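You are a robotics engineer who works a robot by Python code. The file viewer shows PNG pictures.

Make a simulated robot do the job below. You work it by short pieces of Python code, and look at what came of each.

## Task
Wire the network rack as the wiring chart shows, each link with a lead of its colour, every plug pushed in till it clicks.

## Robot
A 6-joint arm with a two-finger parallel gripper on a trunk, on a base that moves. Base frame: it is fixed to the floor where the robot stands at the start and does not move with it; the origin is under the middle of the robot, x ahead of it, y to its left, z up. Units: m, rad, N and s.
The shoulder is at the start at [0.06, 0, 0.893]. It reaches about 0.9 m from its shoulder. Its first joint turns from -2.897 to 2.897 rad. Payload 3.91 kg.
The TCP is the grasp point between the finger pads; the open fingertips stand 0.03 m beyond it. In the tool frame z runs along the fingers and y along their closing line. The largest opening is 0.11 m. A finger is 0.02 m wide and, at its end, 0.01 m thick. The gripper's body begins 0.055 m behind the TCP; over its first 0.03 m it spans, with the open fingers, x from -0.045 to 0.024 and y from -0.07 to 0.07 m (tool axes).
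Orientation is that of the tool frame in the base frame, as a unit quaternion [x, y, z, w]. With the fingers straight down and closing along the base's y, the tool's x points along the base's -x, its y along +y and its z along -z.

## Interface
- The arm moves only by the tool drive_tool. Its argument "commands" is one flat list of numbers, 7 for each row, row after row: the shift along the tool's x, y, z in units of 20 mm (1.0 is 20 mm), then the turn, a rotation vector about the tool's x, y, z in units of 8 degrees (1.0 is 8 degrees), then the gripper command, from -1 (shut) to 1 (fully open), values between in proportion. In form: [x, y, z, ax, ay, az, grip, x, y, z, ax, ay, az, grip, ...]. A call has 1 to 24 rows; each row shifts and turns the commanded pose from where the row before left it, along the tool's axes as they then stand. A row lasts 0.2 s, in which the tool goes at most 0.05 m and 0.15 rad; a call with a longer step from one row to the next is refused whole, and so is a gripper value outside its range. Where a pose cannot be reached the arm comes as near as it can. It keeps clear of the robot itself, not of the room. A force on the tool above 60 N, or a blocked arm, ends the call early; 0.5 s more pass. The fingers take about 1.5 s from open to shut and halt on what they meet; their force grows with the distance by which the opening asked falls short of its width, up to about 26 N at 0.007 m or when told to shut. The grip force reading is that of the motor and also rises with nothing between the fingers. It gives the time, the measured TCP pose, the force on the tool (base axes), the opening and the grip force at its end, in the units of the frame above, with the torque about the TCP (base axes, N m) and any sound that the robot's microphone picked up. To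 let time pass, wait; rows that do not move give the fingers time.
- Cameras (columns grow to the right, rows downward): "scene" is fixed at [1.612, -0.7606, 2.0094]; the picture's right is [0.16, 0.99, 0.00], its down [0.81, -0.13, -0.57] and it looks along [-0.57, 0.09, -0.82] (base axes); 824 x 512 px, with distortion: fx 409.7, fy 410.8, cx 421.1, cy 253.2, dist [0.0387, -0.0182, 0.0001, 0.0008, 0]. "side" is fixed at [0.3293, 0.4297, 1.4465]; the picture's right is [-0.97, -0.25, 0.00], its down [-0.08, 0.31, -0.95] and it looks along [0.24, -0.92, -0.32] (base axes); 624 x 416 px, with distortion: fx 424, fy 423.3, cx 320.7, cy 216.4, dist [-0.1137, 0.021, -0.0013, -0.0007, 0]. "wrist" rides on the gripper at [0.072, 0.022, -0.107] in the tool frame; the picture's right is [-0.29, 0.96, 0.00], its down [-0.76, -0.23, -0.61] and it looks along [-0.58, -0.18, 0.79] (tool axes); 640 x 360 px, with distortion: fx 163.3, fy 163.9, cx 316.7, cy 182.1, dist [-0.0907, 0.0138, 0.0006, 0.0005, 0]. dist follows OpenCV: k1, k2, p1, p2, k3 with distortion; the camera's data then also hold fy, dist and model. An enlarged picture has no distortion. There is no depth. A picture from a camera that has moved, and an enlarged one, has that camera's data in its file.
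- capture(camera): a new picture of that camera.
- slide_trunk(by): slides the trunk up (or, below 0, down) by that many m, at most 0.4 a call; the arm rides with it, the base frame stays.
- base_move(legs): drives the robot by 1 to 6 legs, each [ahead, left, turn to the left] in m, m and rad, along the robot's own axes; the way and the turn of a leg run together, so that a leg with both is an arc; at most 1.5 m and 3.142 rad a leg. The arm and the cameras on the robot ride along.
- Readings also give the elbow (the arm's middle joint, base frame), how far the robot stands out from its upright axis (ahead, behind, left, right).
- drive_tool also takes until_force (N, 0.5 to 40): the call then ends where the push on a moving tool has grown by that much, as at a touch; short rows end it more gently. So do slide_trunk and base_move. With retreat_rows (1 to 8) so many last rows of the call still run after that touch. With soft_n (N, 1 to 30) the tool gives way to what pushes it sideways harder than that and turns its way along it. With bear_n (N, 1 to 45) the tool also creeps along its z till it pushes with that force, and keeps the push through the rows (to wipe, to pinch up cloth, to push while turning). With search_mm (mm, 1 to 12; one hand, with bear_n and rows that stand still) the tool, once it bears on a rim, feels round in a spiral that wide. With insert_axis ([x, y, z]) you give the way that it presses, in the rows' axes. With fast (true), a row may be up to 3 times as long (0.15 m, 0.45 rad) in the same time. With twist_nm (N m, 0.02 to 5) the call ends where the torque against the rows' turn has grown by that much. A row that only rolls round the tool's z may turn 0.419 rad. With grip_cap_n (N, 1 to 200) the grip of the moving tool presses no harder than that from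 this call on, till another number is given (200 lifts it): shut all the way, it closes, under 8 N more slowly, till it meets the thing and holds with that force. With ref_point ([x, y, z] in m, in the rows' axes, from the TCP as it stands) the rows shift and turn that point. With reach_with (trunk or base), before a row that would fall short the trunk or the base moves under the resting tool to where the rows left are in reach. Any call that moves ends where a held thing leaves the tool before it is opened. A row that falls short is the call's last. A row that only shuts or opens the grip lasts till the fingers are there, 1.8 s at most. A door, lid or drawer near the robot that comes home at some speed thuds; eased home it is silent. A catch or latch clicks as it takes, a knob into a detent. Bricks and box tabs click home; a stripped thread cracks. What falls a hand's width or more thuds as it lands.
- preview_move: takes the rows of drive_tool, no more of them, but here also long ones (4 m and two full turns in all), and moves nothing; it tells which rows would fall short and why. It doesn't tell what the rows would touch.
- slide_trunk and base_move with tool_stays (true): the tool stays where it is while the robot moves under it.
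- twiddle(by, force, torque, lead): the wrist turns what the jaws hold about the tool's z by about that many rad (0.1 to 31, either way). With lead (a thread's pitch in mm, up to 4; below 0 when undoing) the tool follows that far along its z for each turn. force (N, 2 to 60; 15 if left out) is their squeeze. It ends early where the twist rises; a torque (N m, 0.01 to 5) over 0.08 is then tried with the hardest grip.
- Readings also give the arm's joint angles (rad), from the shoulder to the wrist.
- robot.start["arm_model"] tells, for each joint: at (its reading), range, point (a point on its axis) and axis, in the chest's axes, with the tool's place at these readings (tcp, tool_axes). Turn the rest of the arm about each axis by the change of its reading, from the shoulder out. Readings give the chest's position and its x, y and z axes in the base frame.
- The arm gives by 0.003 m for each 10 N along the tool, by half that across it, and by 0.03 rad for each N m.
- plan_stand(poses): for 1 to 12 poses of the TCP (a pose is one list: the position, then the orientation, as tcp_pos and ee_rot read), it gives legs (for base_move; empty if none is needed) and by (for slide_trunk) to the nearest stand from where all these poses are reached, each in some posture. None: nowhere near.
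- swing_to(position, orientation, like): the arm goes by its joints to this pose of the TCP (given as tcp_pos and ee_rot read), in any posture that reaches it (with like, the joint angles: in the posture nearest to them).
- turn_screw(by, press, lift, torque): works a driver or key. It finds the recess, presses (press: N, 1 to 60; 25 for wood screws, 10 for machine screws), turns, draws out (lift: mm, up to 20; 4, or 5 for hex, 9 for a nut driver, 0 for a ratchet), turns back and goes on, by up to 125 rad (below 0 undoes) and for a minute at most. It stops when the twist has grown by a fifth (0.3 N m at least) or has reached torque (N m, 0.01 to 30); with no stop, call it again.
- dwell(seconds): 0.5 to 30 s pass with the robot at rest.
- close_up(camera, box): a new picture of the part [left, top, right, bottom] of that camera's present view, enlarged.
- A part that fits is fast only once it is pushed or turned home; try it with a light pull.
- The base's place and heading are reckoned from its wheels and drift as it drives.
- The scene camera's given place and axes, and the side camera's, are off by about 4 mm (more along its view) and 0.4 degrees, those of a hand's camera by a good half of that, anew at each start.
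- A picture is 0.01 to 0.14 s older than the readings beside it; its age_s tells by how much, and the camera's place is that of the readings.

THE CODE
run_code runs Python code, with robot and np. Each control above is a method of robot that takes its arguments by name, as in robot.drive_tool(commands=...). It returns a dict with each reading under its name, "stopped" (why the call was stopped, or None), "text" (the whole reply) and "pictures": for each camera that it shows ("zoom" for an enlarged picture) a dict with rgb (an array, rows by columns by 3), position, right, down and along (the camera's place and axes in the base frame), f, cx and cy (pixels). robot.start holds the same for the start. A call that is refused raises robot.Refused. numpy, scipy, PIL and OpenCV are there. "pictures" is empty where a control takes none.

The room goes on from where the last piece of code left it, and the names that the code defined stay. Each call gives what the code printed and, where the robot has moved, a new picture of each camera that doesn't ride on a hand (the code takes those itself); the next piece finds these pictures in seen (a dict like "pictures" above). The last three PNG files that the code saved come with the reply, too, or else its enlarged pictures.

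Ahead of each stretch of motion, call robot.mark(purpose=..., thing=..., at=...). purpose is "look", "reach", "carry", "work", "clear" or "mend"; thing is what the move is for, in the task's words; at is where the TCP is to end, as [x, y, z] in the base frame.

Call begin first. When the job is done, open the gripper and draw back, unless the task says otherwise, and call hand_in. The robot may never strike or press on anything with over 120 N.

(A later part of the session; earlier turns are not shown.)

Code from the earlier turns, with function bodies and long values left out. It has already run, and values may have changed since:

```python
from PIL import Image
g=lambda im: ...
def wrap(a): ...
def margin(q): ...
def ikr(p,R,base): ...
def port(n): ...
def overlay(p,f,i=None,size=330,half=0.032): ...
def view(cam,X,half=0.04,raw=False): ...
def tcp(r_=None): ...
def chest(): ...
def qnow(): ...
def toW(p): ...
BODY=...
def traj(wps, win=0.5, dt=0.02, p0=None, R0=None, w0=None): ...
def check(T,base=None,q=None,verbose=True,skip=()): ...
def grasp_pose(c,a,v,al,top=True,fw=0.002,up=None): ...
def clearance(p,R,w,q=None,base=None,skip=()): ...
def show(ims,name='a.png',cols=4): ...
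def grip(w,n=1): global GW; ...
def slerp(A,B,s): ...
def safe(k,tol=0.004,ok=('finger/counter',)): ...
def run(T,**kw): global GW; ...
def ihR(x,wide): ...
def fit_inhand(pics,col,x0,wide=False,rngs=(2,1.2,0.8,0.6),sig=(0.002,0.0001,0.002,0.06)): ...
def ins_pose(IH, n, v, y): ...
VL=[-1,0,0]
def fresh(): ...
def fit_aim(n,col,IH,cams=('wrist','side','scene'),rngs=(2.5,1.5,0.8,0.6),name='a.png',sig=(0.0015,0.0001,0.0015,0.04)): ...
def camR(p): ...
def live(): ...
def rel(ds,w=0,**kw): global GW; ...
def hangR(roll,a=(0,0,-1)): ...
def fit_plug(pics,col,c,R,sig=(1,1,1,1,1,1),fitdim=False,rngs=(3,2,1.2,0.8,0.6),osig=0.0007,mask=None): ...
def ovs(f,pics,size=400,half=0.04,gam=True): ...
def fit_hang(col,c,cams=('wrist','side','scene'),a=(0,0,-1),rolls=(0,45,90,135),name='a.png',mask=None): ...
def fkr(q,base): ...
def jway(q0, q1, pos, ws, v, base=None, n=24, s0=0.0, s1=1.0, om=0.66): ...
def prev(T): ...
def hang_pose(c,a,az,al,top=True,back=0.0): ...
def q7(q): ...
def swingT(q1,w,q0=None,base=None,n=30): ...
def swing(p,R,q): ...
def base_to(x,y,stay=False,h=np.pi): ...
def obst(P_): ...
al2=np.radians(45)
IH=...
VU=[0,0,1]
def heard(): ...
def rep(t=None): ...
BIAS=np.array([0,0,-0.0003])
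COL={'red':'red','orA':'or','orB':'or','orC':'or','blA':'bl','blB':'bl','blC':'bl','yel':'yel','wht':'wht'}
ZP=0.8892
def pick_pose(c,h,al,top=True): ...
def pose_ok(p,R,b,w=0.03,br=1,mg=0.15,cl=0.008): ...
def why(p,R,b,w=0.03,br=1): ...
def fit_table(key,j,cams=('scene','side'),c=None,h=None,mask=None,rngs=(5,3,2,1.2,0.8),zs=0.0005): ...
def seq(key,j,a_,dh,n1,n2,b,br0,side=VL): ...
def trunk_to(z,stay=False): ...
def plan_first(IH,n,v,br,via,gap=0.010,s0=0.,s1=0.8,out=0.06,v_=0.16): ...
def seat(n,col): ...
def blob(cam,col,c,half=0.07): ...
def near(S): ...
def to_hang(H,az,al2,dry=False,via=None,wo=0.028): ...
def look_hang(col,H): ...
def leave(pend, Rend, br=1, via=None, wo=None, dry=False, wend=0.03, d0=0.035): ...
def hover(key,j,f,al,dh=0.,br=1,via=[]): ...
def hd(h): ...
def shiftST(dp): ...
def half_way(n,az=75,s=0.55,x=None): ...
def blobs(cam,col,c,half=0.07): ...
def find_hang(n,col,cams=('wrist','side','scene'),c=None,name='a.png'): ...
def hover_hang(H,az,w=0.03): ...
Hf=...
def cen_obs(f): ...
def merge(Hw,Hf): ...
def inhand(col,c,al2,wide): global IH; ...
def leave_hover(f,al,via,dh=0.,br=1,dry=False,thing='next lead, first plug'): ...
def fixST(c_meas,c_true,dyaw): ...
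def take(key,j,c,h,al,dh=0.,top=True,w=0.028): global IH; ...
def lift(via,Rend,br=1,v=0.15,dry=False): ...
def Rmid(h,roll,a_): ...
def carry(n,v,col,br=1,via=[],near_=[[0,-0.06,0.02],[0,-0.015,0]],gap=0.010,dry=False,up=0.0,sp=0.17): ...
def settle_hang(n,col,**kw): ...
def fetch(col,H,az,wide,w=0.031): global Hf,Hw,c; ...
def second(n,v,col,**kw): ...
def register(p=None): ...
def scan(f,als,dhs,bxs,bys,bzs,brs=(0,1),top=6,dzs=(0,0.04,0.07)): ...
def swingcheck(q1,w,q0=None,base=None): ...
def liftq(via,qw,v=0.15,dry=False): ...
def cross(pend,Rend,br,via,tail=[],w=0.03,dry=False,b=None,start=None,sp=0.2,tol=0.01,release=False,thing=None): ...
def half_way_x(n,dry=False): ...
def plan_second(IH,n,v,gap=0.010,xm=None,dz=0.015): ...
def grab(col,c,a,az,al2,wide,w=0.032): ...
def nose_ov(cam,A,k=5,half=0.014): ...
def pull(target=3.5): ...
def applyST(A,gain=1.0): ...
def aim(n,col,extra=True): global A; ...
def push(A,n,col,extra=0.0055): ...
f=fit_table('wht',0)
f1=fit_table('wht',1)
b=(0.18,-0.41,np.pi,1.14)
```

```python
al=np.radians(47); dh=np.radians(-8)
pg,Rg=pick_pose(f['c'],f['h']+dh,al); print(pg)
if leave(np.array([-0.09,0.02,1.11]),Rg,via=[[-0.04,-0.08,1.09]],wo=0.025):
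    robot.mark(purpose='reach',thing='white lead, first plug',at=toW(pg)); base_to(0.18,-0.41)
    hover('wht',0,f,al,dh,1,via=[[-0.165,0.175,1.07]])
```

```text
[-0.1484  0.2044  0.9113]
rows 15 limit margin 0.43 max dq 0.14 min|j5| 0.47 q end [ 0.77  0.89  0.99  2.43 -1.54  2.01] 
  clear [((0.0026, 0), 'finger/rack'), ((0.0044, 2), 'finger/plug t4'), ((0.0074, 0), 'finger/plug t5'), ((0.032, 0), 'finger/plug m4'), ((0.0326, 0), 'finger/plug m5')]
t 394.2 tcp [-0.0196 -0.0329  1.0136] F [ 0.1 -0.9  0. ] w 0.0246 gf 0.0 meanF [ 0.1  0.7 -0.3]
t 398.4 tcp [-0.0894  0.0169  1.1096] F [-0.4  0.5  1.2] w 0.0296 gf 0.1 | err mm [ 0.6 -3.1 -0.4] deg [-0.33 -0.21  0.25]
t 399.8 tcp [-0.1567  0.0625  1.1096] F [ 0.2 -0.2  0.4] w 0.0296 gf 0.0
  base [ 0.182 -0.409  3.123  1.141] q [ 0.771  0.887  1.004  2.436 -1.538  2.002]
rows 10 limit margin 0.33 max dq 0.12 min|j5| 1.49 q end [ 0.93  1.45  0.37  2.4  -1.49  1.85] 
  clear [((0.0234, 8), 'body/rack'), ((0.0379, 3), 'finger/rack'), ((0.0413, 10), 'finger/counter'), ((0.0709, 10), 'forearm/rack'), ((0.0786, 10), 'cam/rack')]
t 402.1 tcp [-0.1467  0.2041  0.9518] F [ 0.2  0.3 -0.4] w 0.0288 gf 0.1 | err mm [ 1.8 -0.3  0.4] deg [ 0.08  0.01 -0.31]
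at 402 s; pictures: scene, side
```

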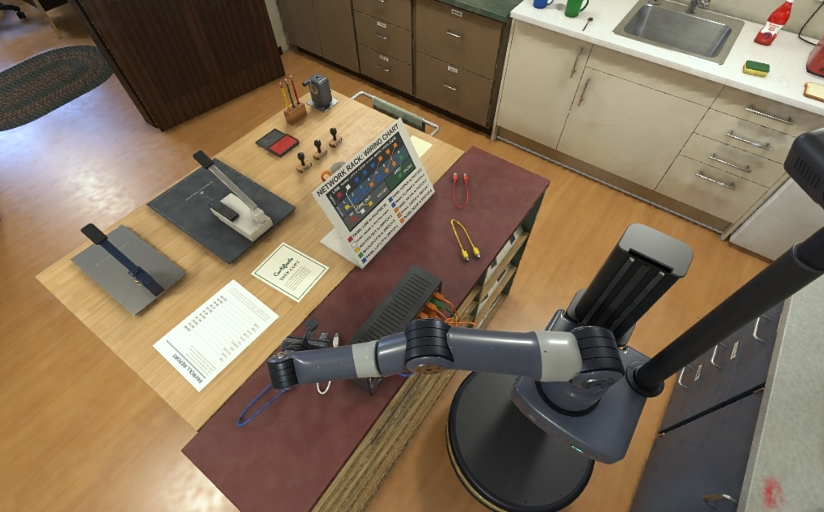

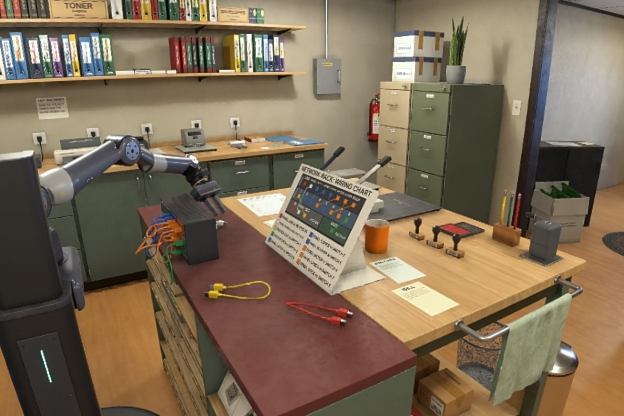

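```python
def take(key,j,c,h,al,dh=0.,top=True,w=0.028):
    global IH
    zr=tcp()[0][2]; p0,R0=live(); fw=fit_table(key,j,('wrist',),np.r_[c[:2],ZP],h,mask=True,rngs=(10,7,4,2,1,0.8),zs=1e-6)
    if fw['n'][0]<35 or fw['rms']>0.3: show(ovs(fw,fw['pics'],500,0.06)); print('poor fit'); return None
    ov=ovs(fw,fw['pics'],330); dy=wrap(fw['h']-h); print('drift mm',np.round((fw['c']-c)*1000,1),'deg %.1f'%np.degrees(dy))
    fixST(fw['c'],np.r_[c[:2],ZP],dy*0.8); p0,R0=live(); c=np.r_[c[:2],ZP]
    pg,Rg=pick_pose(c,h+dy*0.2+dh,al,top); pg[2]+=0.0009+(p0[2]-zr)/2
    T=traj([(pg+[0,0,0.012],Rg,w,0.06),(pg,Rg,w,0.025)],win=0.3); k=check(T)
    if not safe(k): print('unsafe'); return None
    run(T,until_force=6); grip(0); p,R=live(); x0=np.r_[R.T@(c-p),al*(1 if top else -1)]; x0[1]=0; print('prior',np.round(x0[:3]*1000,1))
    pics=[view(cm,p+R@x0[:3],0.03) for cm in('wrist','side','scene')]; IH=fit_inhand(pics,COL[key],x0,False,rngs=(3,2,1.2,0.8),sig=(0.001,0.0001,0.001,0.02))
    show([g(i) for i in IH['ims']]+ov); return IH
_=take('wht',0,f['c'],f['h'],al,dh)
```

```text
wht 0 ('wrist',) [-0.1319  0.2133  0.8892] heading 34.5 rms 0.14 [72]
drift mm [ 0.1  0.5 -0.7] deg -0.7
rows 7 limit margin 0.27 max dq 0.02 min|j5| 1.48 q end [ 0.93  1.54  0.31  2.4  -1.48  1.88] 
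  clear [((0.0019, 7), 'finger/counter'), ((0.0227, 0), 'body/rack'), ((0.0374, 7), 'forearm/rack'), ((0.0395, 7), 'body/counter'), ((0.0566, 0), 'finger/rack')]
t 404.2 tcp [-0.1483  0.2025  0.9132] F [-0.6  0.5 -0.2] w 0.0288 gf 0.1 | err mm [ 0.1 -2.   1.2] deg [0.17 0.07 0.41]
t 405.0 tcp [-0.1485  0.2027  0.9133] F [-0.2 -1.   0.1] w 0.0128 gf 25.8 meanF [-0.1  0.2  0.2]
prior [-1.6  0.  29.9]
in hand mm [-0.74 -0.05 29.47] deg 47.1 cam offsets [-0.   0.   0.   0.2  1.7 -0.  -0.1  0.6  0.2] [25, 44, 42]
at 405 s; pictures: scene, side, a.png
```

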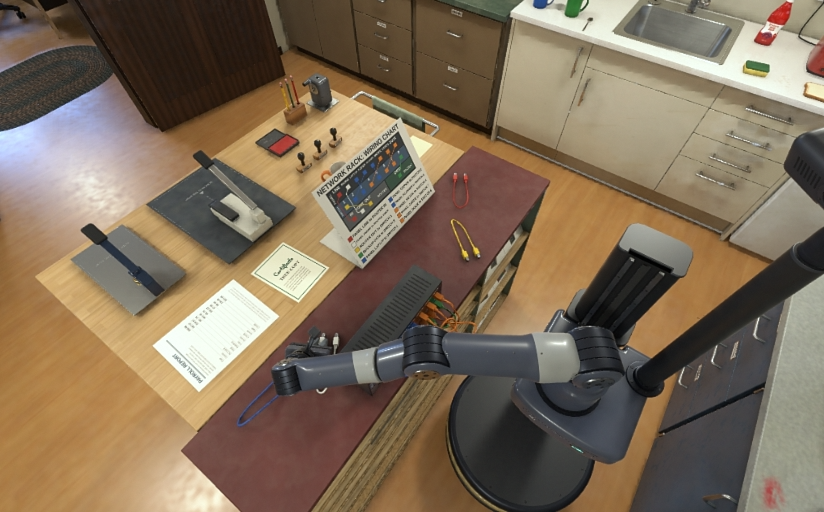

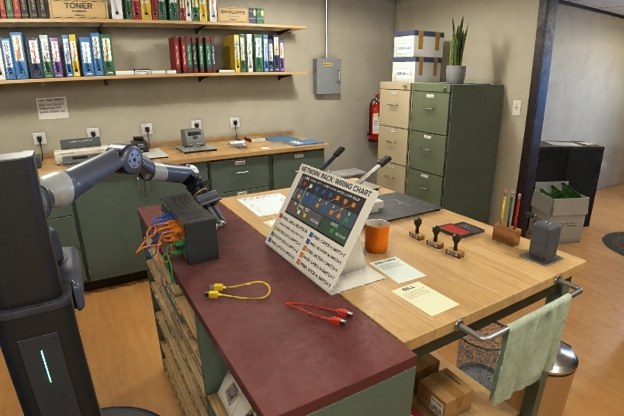

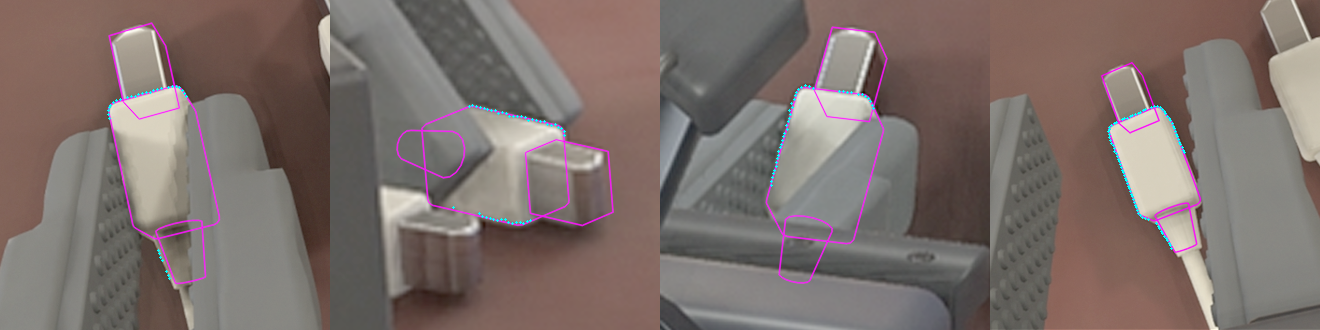

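```python
show([view('scene',[-0.08,-0.07,0.93],0.12)['rgb'],view('side',[-0.08,-0.07,0.88],0.16)['rgb']],'b.png',2)
liftq([[-0.15,0.17,1.12],[-0.14,0.12,1.30],[-0.14,0.06,1.385]],[2.0,-1.4,1.4],dry=True)
```

```text
rows 21 limit margin 0.29 max dq 0.07 min|j5| 1.40 q end [ 0.69  0.45  1.08  2.   -1.4   1.4 ] 
  clear [((0.0021, 0), 'finger/counter'), ((0.0167, 5), 'body/rack'), ((0.0387, 0), 'forearm/rack'), ((0.0396, 0), 'body/counter'), ((0.0577, 0), 'cam/rack')]
not run
at 405 s; pictures: b.png
```

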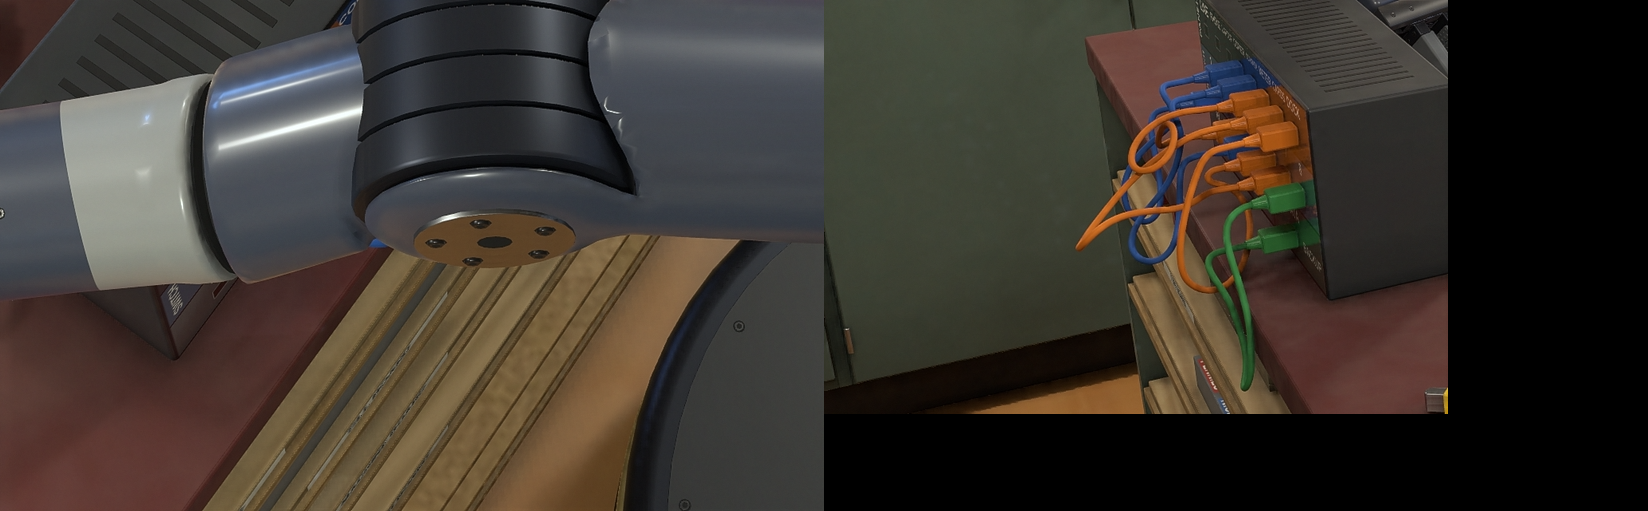

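```python
robot.mark(purpose='carry',thing='white lead to PANEL PHONE',at=toW(port('t2')+[-0.021,-0.033,0]))
carry('t2',VL,'wht',br=1,up=0.05,via=[[-0.16,0.195,1.08],[-0.15,0.16,1.27],[-0.15,0.08,1.38],[-0.155,-0.09,1.38],[-0.165,-0.125,1.17]],near_=[[-0.035,-0.055,0.02],[0,-0.015,0]],gap=0.012)
```

```text
rows 41 limit margin 0.22 max dq 0.10 min|j5| 1.46 q end [ 0.48  1.19  1.5   1.87 -1.72  1.14] 
  clear [((0.0021, 0), 'finger/counter'), ((0.0222, 4), 'body/rack'), ((0.028, 41), 'finger/plug m2'), ((0.0289, 41), 'finger/rack'), ((0.0387, 0), 'forearm/rack')]
t 414.1 tcp [-0.1175 -0.0551  0.9924] F [-0.4  1.  -0.3] w 0.0128 gf 25.7 | err mm [-0.5  1.5  1.1] deg [-0.31  0.3  -0.21]
aim: tip-port mm [ -1.1 -10.7  -0.2] nose dir [0.007 1.    0.   ] wide dir [-1.     0.007  0.001] | in hand [-0.8  0.  29.5] 47.1 | tool corr [-1.1 -1.2 -2.4] [ 0.22 -0.26 -0.09] ['t1', 'm1', 't2', 'b2'] [25, 66, 56]
aim: tip-port mm [ -1.3 -10.9  -0. ] nose dir [ 0.005  1.    -0.001] wide dir [-1.     0.005  0.003] | in hand [-0.9  0.1 29.5] 47.4 | tool corr [-0.2 -0.  -1. ] [ 0.17 -0.15 -0.11] ['t1', 'm1', 't2', 't3', 'm3', 'b2', 'b3'] [24, 64, 55]
at 417 s; pictures: scene, side, a.png, c.png, b.png
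```

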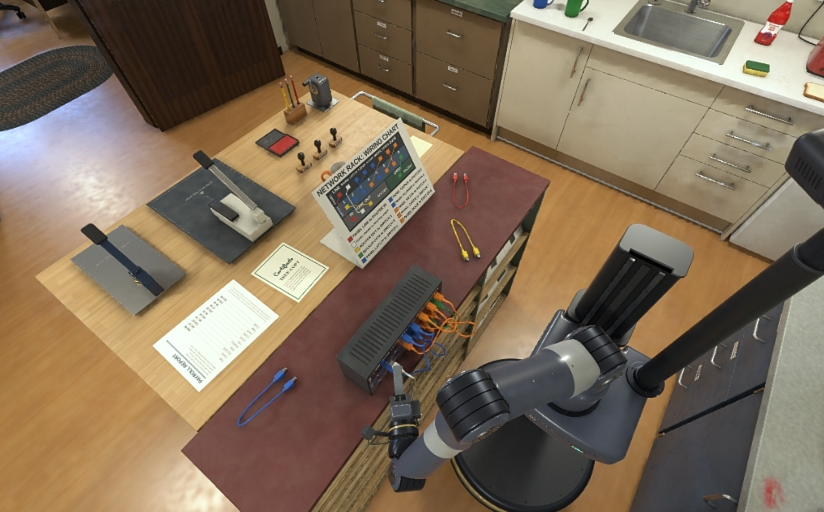

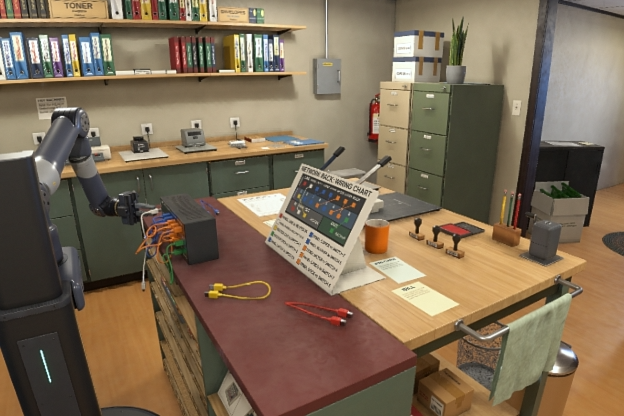

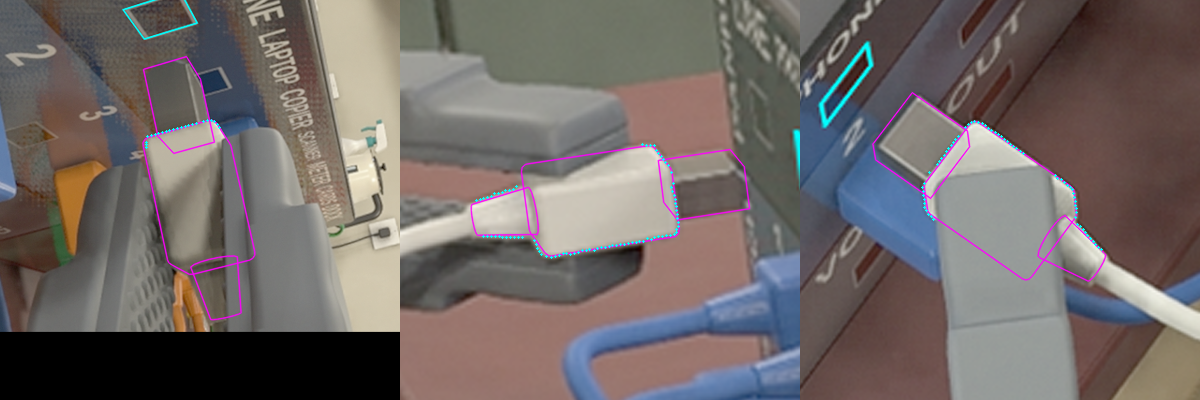

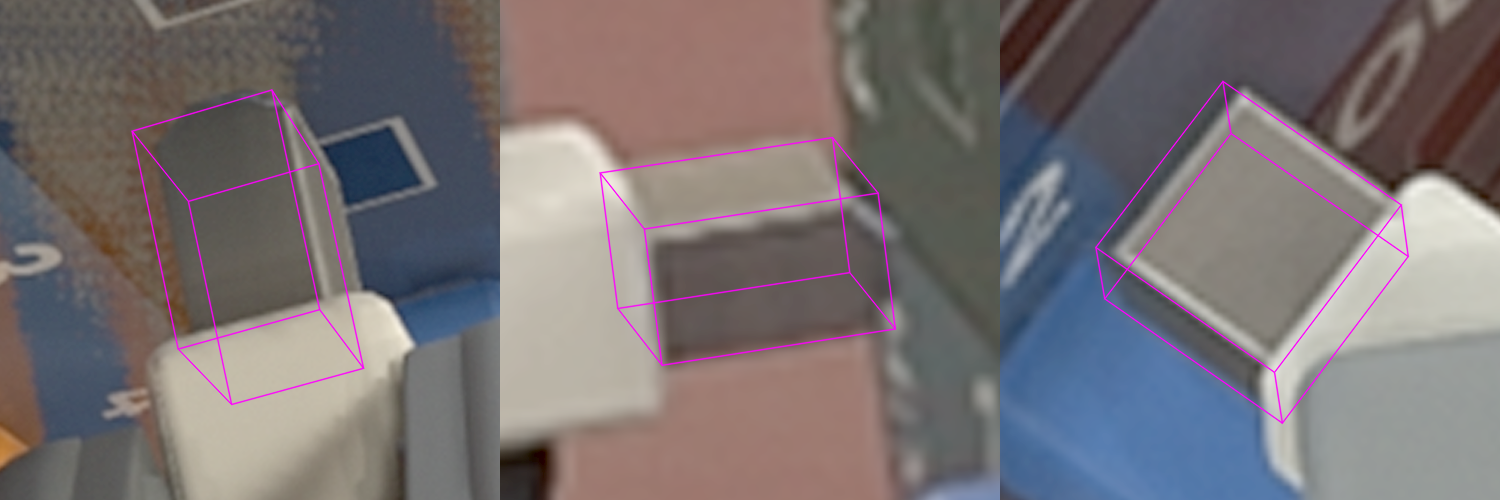

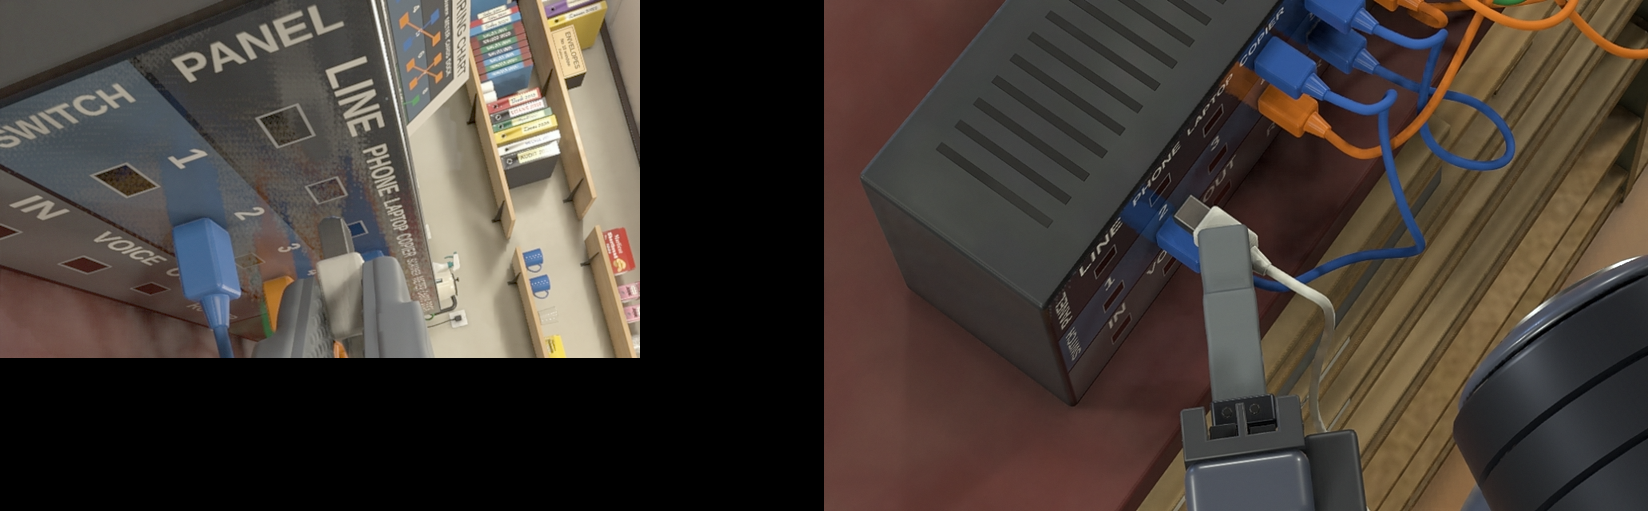

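```python
if seat('t2','wht'):
    Image.open('a.png').save('c.png')
    if half_way('t2',az=70): H=settle_hang('t2','wht')
```

```text
t 420.1 tcp [-0.1171 -0.0324  0.9913] F [  1.7 -12.7  -1.3] w 0.0128 gf 26.2 | err mm [ 0.1 -7.1 -1. ] deg [-0.13 -0.52 -0.58]
   > heard: snap
t 421.0 tcp [-0.1167 -0.0327  0.9914] F [ 1.   1.3 -1.1] w 0.0128 gf 25.6 meanF [ 0.8  0.8 -1.8]
aim: tip-port mm [-0.4 13.3  0.4] nose dir [-0.002  1.    -0.001] wide dir [-1.    -0.002 -0.004] | in hand [-0.9  0.2 29.3] 47.6 | tool corr [-0.5  0.4 -0.2] [ 0.14 -0.18 -0.19] ['t1', 'm1', 't2', 'b2', 'b3'] [25, 67, 58]
SEATED t2 PANEL PHONE
rows 17 limit margin 0.27 max dq 0.07 min|j5| 1.23 q end [ 0.12  1.38  1.86  1.6  -1.23  0.53] 
  clear [((0.0036, 0), 'finger/rack'), ((0.0057, 2), 'finger/plug t2'), ((0.0146, 0), 'finger/plug m2'), ((0.0511, 0), 'body/rack'), ((0.0536, 0), 'body/counter')]
t 423.5 tcp [-0.1178 -0.0352  0.9929] F [-0.1 -0.1  0.5] w 0.0268 gf 0.1 meanF [ 0.4  0.7 -0.7]
t 427.9 tcp [-0.1269 -0.1816  0.8365] F [ 0.1 -0.3 -0.4] w 0.0387 gf 0.0 | err mm [-2.7 -1.6 -1.9] deg [-0.07  0.17 -0.27]
['scene', 'side'] [-0.0856 -0.0743  0.7245]
hang [-0.0836 -0.0739  0.7123] a [-0.17 -0.04 -0.99] wide az 167 rms 0.349 [98, 104]
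hang [-0.087  -0.0754  0.7293] a [-0.2   0.12 -0.97] wide az 71 rms 0.311 [84, 18]
centre [-0.0833 -0.0739  0.7125]
at 429 s; pictures: scene, side, c.png, a.png
```

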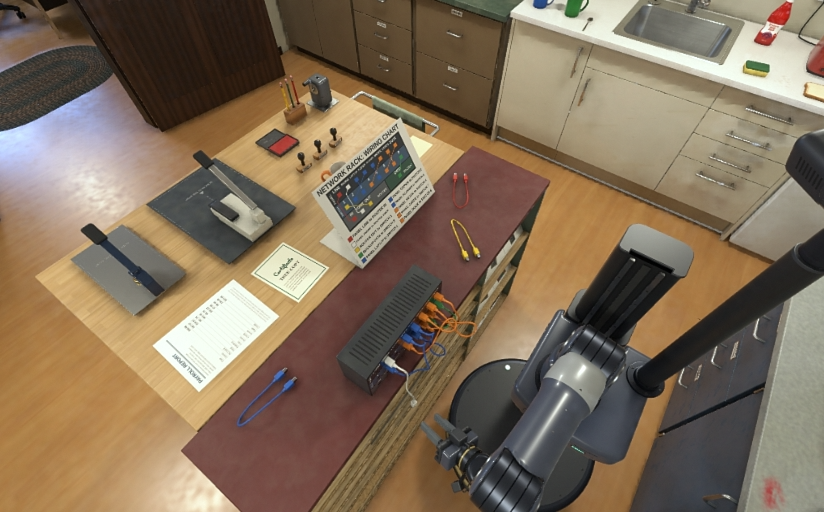

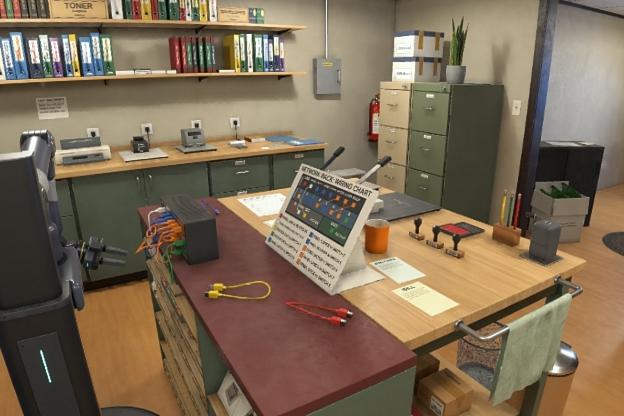

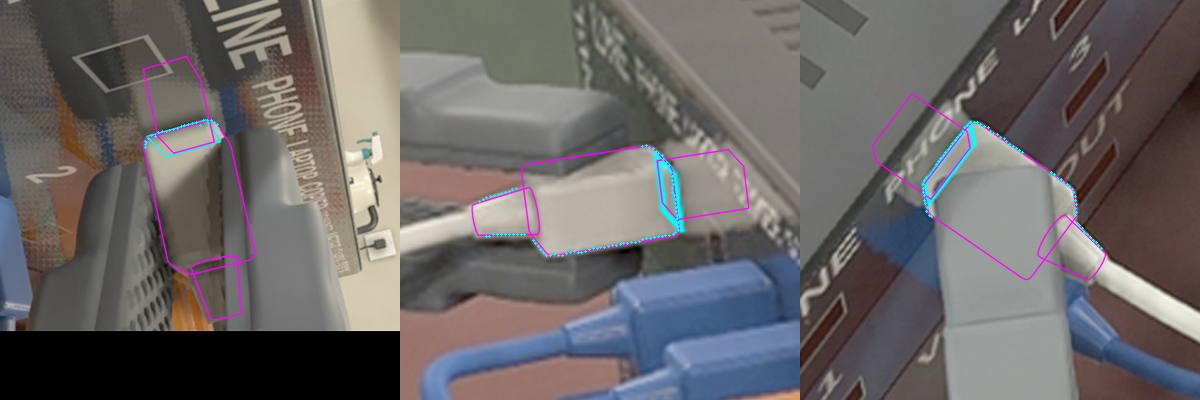

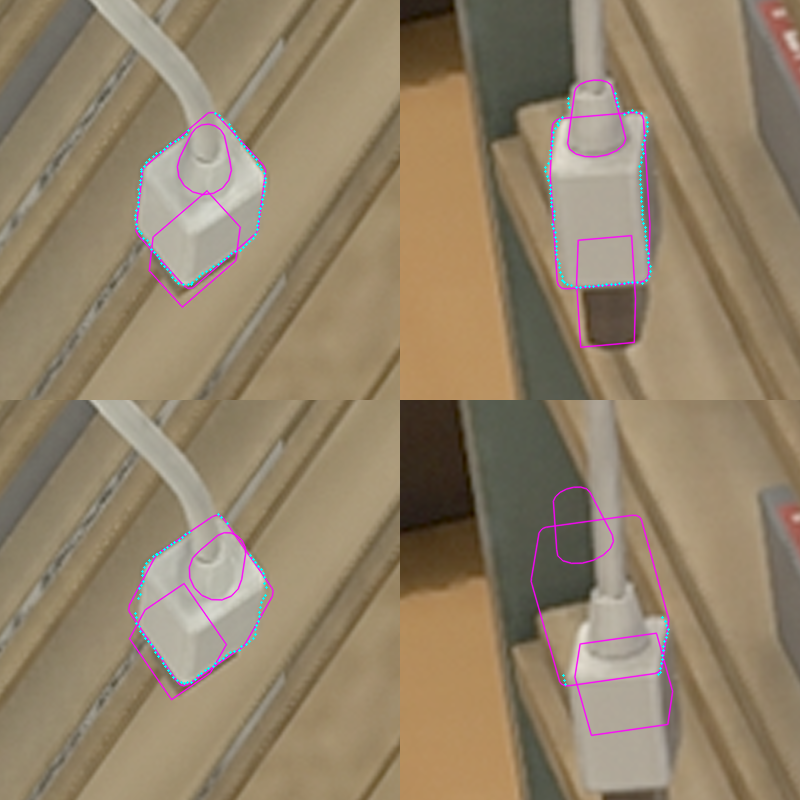

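```python
print(H['az'],H['R'][:,0]); b=chest()
for bz in (1.14,1.10,1.06,1.02):
    bb=(b[0],b[1],b[2],bz)
    print(bz,why(*hang_pose(H['c'],H['R'][:,0],np.radians(77),al2),bb),'|',why(*hang_pose(H['c'],H['R'][:,0],np.radians(77),al2,back=0.045),bb))
    for a_ in (35,40,45):
        p,R=grasp_pose(port('b2')+[0,-0.0126,0],[0,1,0],VU,np.radians(a_),up=0); S=ikr(p,R,bb); d=clearance(p,R,0.015,S[1],bb)
        print('   ',a_,np.round(S[1],2),round(margin(S[1]),2),sorted([(round(v,4),k) for k,v in d.items()])[:5])
show([view('scene',[-0.08,-0.07,0.90],0.10)['rgb'],view('side',[-0.08,-0.07,0.86],0.16)['rgb'],view('wrist',[-0.08,-0.05,0.88],0.12)['rgb']],'b.png',2)
```

```text
166.67965799462203 [-0.1674 -0.0375 -0.9852]
1.14 [ 0.68  1.45  1.84  0.82 -0.82  0.39] m0.61 body/counter 0.060 | [ 0.59  1.36  1.95  0.88 -0.82  0.43] m0.70 body/counter 0.071
    35 [ 0.74  0.95  2.04  0.91 -0.86  3.  ] 0.01 [(0.0049, 'finger/rack'), (0.0095, 'finger/plug m2'), (0.014, 'finger/counter'), (0.036, 'body/plug t2'), (0.0389, 'body/plug m2')]
    40 [ 0.77  0.9   2.02  0.95 -0.73  2.91] 0.09 [(0.0042, 'finger/rack'), (0.0062, 'finger/plug m2'), (0.0146, 'finger/counter'), (0.0285, 'body/plug t2'), (0.0334, 'body/plug t4')]
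    45 [ 0.8   0.86  2.01  1.02 -0.61  2.8 ] 0.2 [(0.0035, 'finger/rack'), (0.0041, 'finger/plug m2'), (0.0152, 'finger/counter'), (0.0209, 'body/plug t2'), (0.0272, 'body/plug t4')]
1.1 [ 0.68  1.33  1.92  0.84 -0.79  0.36] m0.73 body/counter 0.060 | [ 0.59  1.23  2.03  0.92 -0.79  0.38] m0.62 body/counter 0.071
    35 [ 0.74  0.82  2.07  0.99 -0.8   2.88] 0.12 [(0.0049, 'finger/rack'), (0.0095, 'finger/plug m2'), (0.014, 'finger/counter'), (0.036, 'body/plug t2'), (0.0389, 'body/plug m2')]
    40 [ 0.77  0.77  2.05  1.06 -0.68  2.77] 0.23 [(0.0042, 'finger/rack'), (0.0062, 'finger/plug m2'), (0.0146, 'finger/counter'), (0.0285, 'body/plug t2'), (0.0334, 'body/plug t4')]
    45 [ 0.8   0.73  2.03  1.17 -0.56  2.63] 0.38 [(0.0035, 'finger/rack'), (0.0041, 'finger/plug m2'), (0.0152, 'finger/counter'), (0.0209, 'body/plug t2'), (0.0272, 'body/plug t4')]
1.06 [ 0.68  1.2   2.    0.88 -0.76  0.3 ] m0.66 body/counter 0.060 | [ 0.59  1.09  2.1   0.98 -0.75  0.29] m0.56 body/counter 0.071
    35 [ 0.74  0.68  2.09  1.09 -0.74  2.73] 0.27 [(0.0049, 'finger/rack'), (0.0095, 'finger/plug m2'), (0.014, 'finger/counter'), (0.036, 'body/plug t2'), (0.0389, 'body/plug m2')]
    40 [ 0.77  0.64  2.06  1.2  -0.62  2.59] 0.41 [(0.0042, 'finger/rack'), (0.0062, 'finger/plug m2'), (0.0146, 'finger/counter'), (0.0285, 'body/plug t2'), (0.0334, 'body/plug t4')]
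    45 [ 0.8   0.6   2.03  1.37 -0.52  2.4 ] 0.6 [(0.0035, 'finger/rack'), (0.0041, 'finger/plug m2'), (0.0152, 'finger/counter'), (0.0209, 'body/plug t2'), (0.0272, 'body/plug t4')]
1.02 [ 0.68  1.06  2.06  0.95 -0.71  0.21] m0.60 body/counter 0.060 | [ 0.59  0.95  2.15  1.07 -0.7   0.17] m0.51 body/counter 0.071
    35 [ 0.74  0.55  2.09  1.23 -0.69  2.55] 0.45 [(0.0049, 'finger/rack'), (0.0095, 'finger/plug m2'), (0.014, 'finger/counter'), (0.036, 'body/plug t2'), (0.0389, 'body/plug m2')]
    40 [ 0.77  0.51  2.06  1.39 -0.59  2.37] 0.6 [(0.0042, 'finger/rack'), (0.0062, 'finger/plug m2'), (0.0146, 'finger/counter'), (0.0285, 'body/plug t2'), (0.0334, 'body/plug t4')]
    45 [ 0.8   0.48  2.02  1.6  -0.51  2.13] 0.64 [(0.0035, 'finger/rack'), (0.0041, 'finger/plug m2'), (0.0152, 'finger/counter'), (0.0209, 'body/plug t2'), (0.0272, 'body/plug t4')]
at 429 s; pictures: b.png
```

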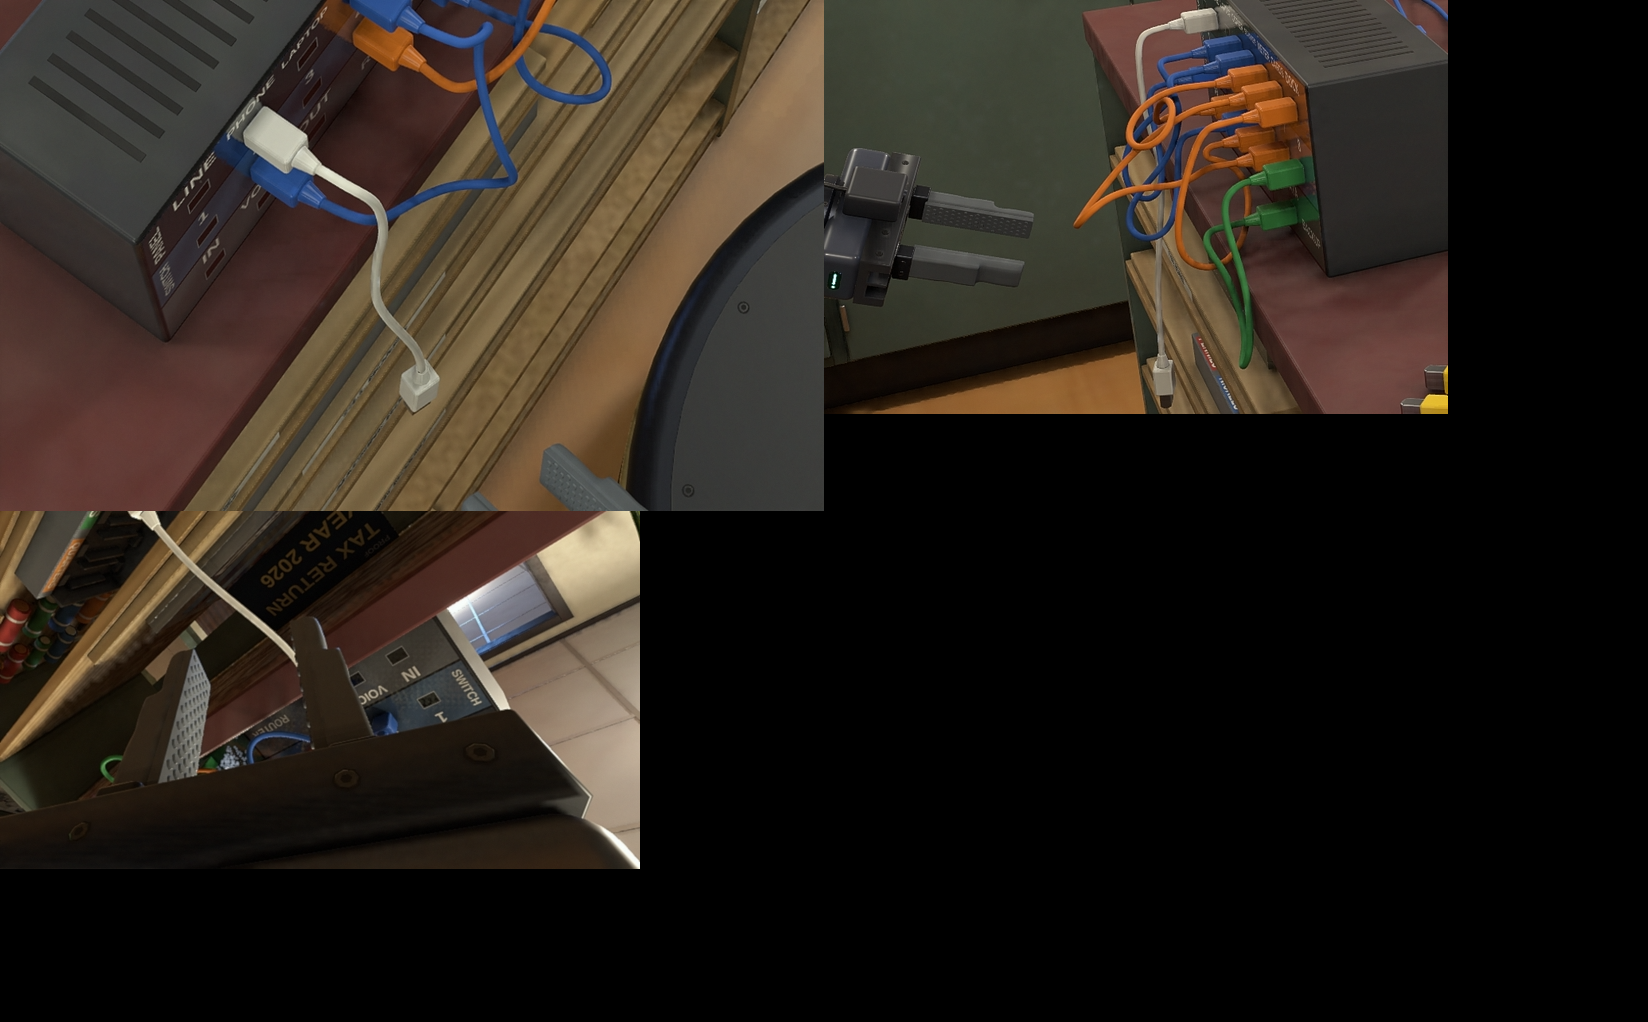

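```python
def plan_second(IH,n,v,gap=0.010,xm=None,dz=0.015,sx=0.0):
    b=chest(); pp,Ri=ins_pose(IH,n,v,-0.0251-gap); pp=pp+BIAS; p0,R0=tcp(); mid=pp+[sx,-0.05,dz]
    q1=ikr(mid,Ri,b)[1]; st=p0+[0,-0.03,0.03]; q0=near(ikr(st,R0,b)); xm=(st[0]+mid[0])/2 if xm is None else xm
    W=jway(q0,q1,[st,[xm,-0.175,min(st[2]+0.08,mid[2]-0.08)],[xm,-0.17,mid[2]-0.03],mid+[0,-0.025,0.003],mid],(0,0),0.17,om=0.7)
    end=[(pp+[sx,-0.004,0],Ri,0,0.09),(pp+[sx*0.3,-0.001,0],Ri,0,0.06),(pp,Ri,0,0.05)] if sx else [(pp+[0,-0.012,0],Ri,0,0.09),(pp,Ri,0,0.06)]
    return traj([(st,R0,0,0.1)]+W+end,win=0.4),pp,Ri
al2=np.radians(40)
robot.mark(purpose='reach',thing='second plug of the white lead',at=toW(hang_pose(H['c'],H['R'][:,0],np.radians(77),al2)[0])); trunk_to(1.07)
ok=fetch('wht',H,np.radians(77),True); print(ok)
if ok: check(plan_second(IH,'b2',VU,xm=-0.135,dz=0.004,sx=-0.028)[0])
```

```text
t 430.0 tcp [-0.1262 -0.1808  0.7672] F [ 0.7 -0.2  0.2] w 0.0387 gf 0.1
rows 8 limit margin 0.57 max dq 0.13 min|j5| 0.65 q end [ 0.66  1.07  2.09  0.9  -0.65  0.28] 
  clear [((0.0535, 8), 'finger/counter'), ((0.0599, 8), 'body/counter'), ((0.1157, 8), 'body/rack'), ((0.1224, 8), 'body/plug m2'), ((0.1359, 8), 'body/plug m4')]
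t 432.0 tcp [-0.0838 -0.1212  0.7718] F [-0.  -0.1 -0.4] w 0.0315 gf 0.1 | err mm [ 0.5 -2.4  1.2] deg [0.28 0.05 0.23]
hang [-0.0835 -0.0739  0.7122] a [-0.17 -0.04 -0.98] wide az 167 rms 0.367 [104, 89]
hang [-0.0859 -0.0782  0.7176] a [-0.21 -0.28 -0.94] wide az 161 rms 0.090 [98]
fixed [-0.0832 -0.0739  0.7126] [array([ 1.1, -0.4]), array([1.1, 0.9])] merged [-0.0844 -0.0727  0.7139] shift [-1.2  1.2  1.4]
roll off by -6
rows 6 limit margin 0.57 max dq 0.09 min|j5| 0.46 q end [ 0.79  1.12  1.95  0.9  -0.46  0.18] 
  clear [((0.0235, 6), 'finger/counter'), ((0.036, 5), 'body/counter'), ((0.092, 4), 'body/rack'), ((0.0937, 6), 'forearm/counter'), ((0.1044, 3), 'body/plug m2')]
t 435.1 tcp [-0.0846 -0.0907  0.7387] F [-0.   0.5 -0.1] w 0.0315 gf 0.0 | err mm [ 0.7 -3.1  0.5] deg [ 0.04  0.25 -0.23]
t 435.8 tcp [-0.0835 -0.0901  0.7381] F [ 0.7  0.2 -0.8] w 0.0148 gf 25.6 meanF [ 0.1  0.  -0.2]
prior [-2.6  0.  29.4]
in hand mm [-1.21 -0.58 27.56] deg 38.6 cam offsets [ 0.1 -0.   0.   0.2 -0.4 -0.5 -0.5  0.4 -0.1] [18, 20, 17]
True
rows 31 limit margin 0.29 max dq 0.14 min|j5| 0.47 q end [ 0.7   0.66  2.12  1.16 -0.7   2.71] 
  clear [((0.0135, 29), 'finger/counter'), ((0.0202, 31), 'finger/plug m2'), ((0.0262, 31), 'finger/rack'), ((0.0378, 0), 'body/counter'), ((0.0516, 31), 'body/plug t2')]
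at 436 s; pictures: scene, side, b.png, a.png
```

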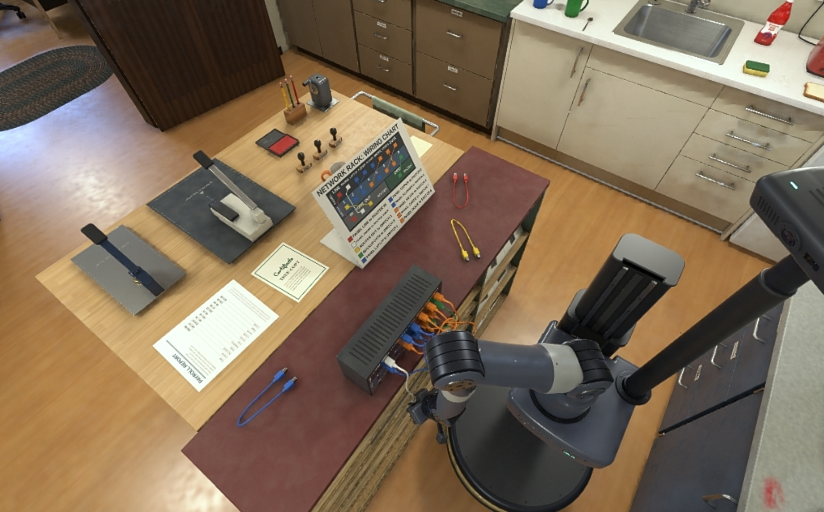

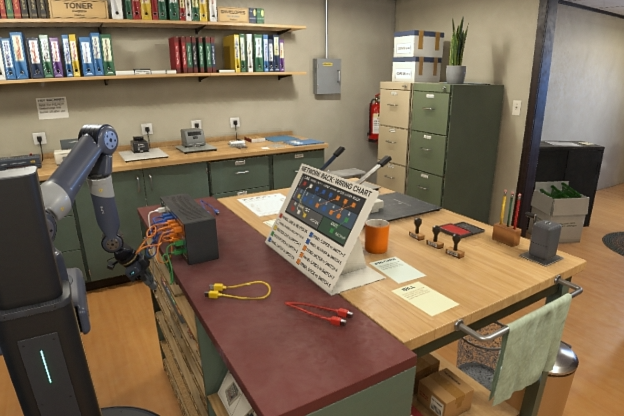

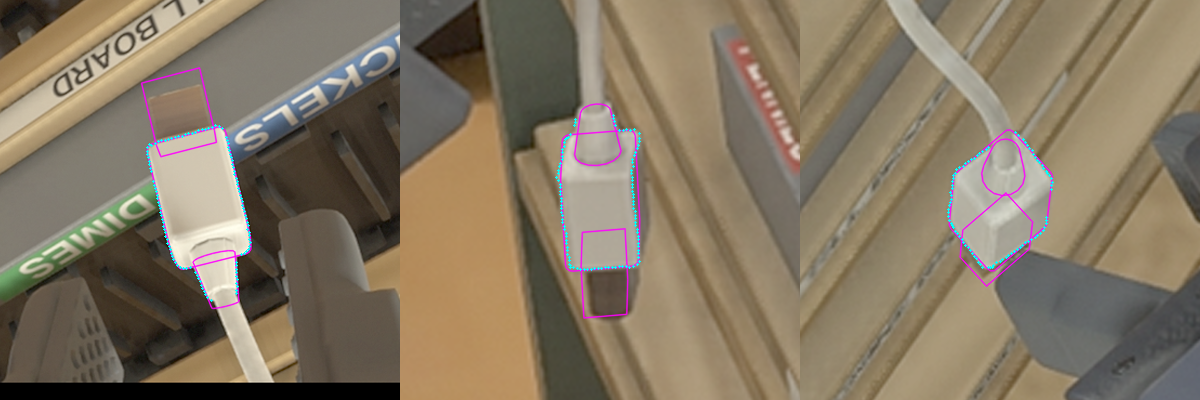

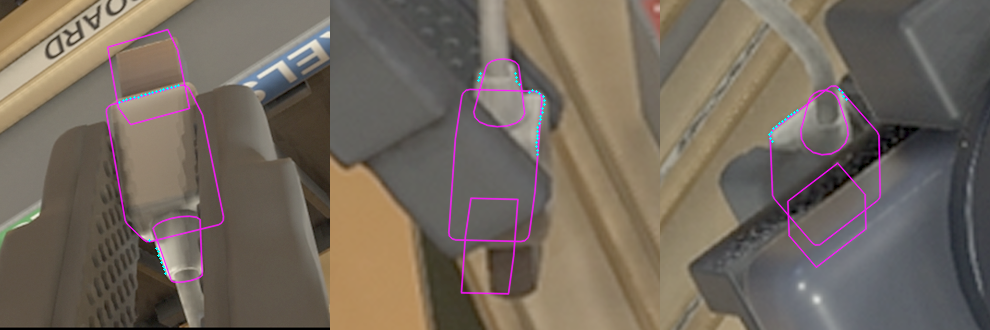

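```python
p,R=live(); x0=IH['x'][:4].copy(); x0[1]=0; x0[3]=np.radians(31); x0[0]=-0.0026; x0[2]=0.0285
pics=[view(cm,p+R@x0[:3],0.03) for cm in('wrist','side','scene')]
I2=fit_inhand(pics,'wht',x0,True,rngs=(3,2,1.2,0.8),sig=(0.002,0.0001,0.002,0.1)); show([g(i) for i in I2['ims']]+[pc['rgb'] for pc in pics],cols=3)
```

```text
in hand mm [-1.09 -0.1  27.15] deg 38.7 cam offsets [ 0.1 -0.   0.   0.3 -0.2 -1.  -0.3  0.5  0. ] [19, 20, 18]
at 436 s; pictures: none, as the robot has not moved
```

View a.png

```text
The path a.png is not an absolute path, it should start with `/`. Maybe you meant /a.png?
```

```python
pics=[view(cm,I2['c'],0.025) for cm in('wrist','side','scene')]
ims=[]
for ang in (31,38.7):
    x=I2['x'].copy(); x[3]=np.radians(ang)
    for i,pc in enumerate(pics):
        ims.append(g(overlay(pc,dict(c=p+R@x[:3],R=R@ihR(x,True),E=[[np.zeros((0,2))]*2]*3),i,500,0.03)))
show(ims,'b.png',3)
```

```text
Traceback (most recent call last):
  File "code119", line 6, in <module>
    ims.append(g(overlay(pc,dict(c=p+R@x[:3],R=R@ihR(x,True),E=[[np.zeros((0,2))]*2]*3),i,500,0.03)))
                 ~~~~~~~^^^^^^^^^^^^^^^^^^^^^^^^^^^^^^^^^^^^^^^^^^^^^^^^^^^^^^^^^^^^^^^^^^^^^^^^^^^
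  File "code18", line 55, in overlay
    for g_ in(body_pts,boot_pts,nose_pts): cv2.polylines(im,[np.round(T(hull(p,g_(D),c,R))*16).astype('i4')],True,(255,0,255),1,cv2.LINE_AA,4)
                                                                               ~~^^^
  File "code18", line 17, in boot_pts
    def boot_pts(D): return np.concatenate([np.stack([np.full(16,-D[0]/2-l),r_*np.cos(ang),r_*np.sin(ang)],1) for l,r_ in((0,0.0043),(0.0098,0.0028))])
                                            ~~~~~~~~^^^^^^^^^^^^^^^^^^^^^^^^^^^^^^^^^^^^^^^^^^^^^^^^^^^^^^^^^
ValueError: all input arrays must have the same shape
at 436 s; pictures: 966_zoom.png, 967_zoom.png, 968_zoom.png
```

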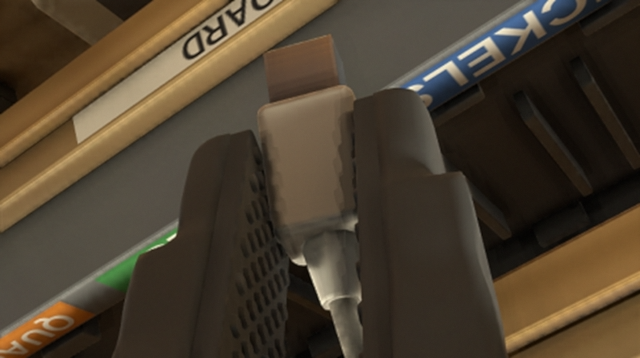

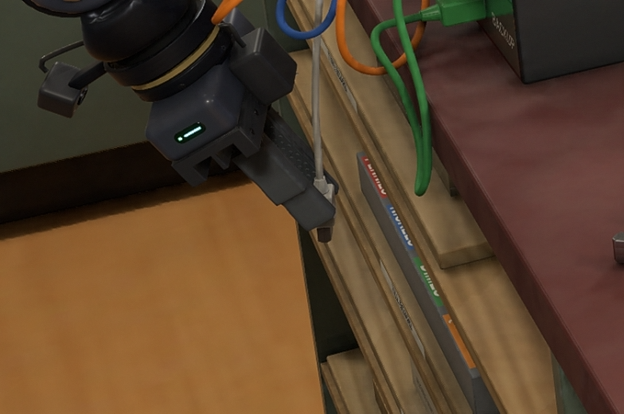

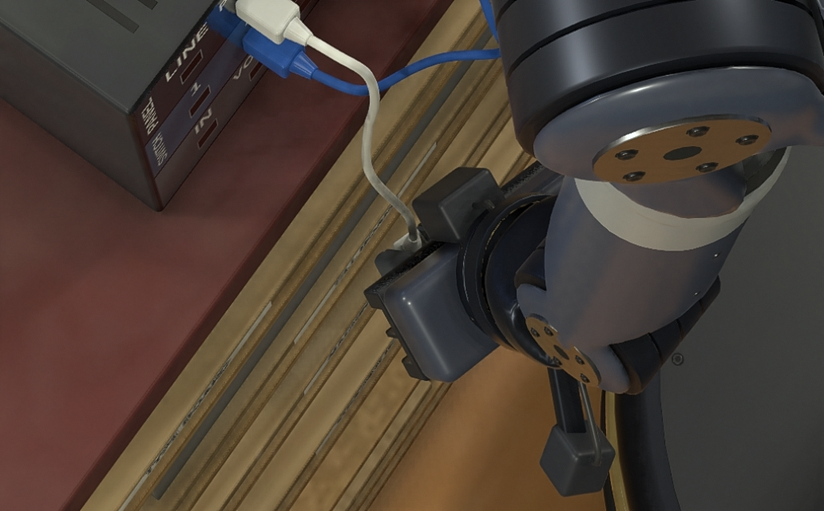

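```python
ang=np.linspace(0,2*np.pi,16,endpoint=False)
print('angle from fixed fit',np.degrees(np.arccos(Hf['R'][:,0]@R[:,2])))
ims=[]
for an_,dx in ((28,-0.0015),(33,-0.001)):
    x_=I2['x'].copy(); x_[3]=np.radians(an_); x_[0]+=dx
    for i,pc in enumerate(pics):
        ims.append(g(overlay(pc,dict(c=p+R@x_[:3],R=R@ihR(x_,True),E=[[np.zeros((0,2))]*2]*3),i,500,0.03)))
show(ims,'b.png',3)
```

```text
angle from fixed fit 33.04278028875658
at 436 s; pictures: b.png
```

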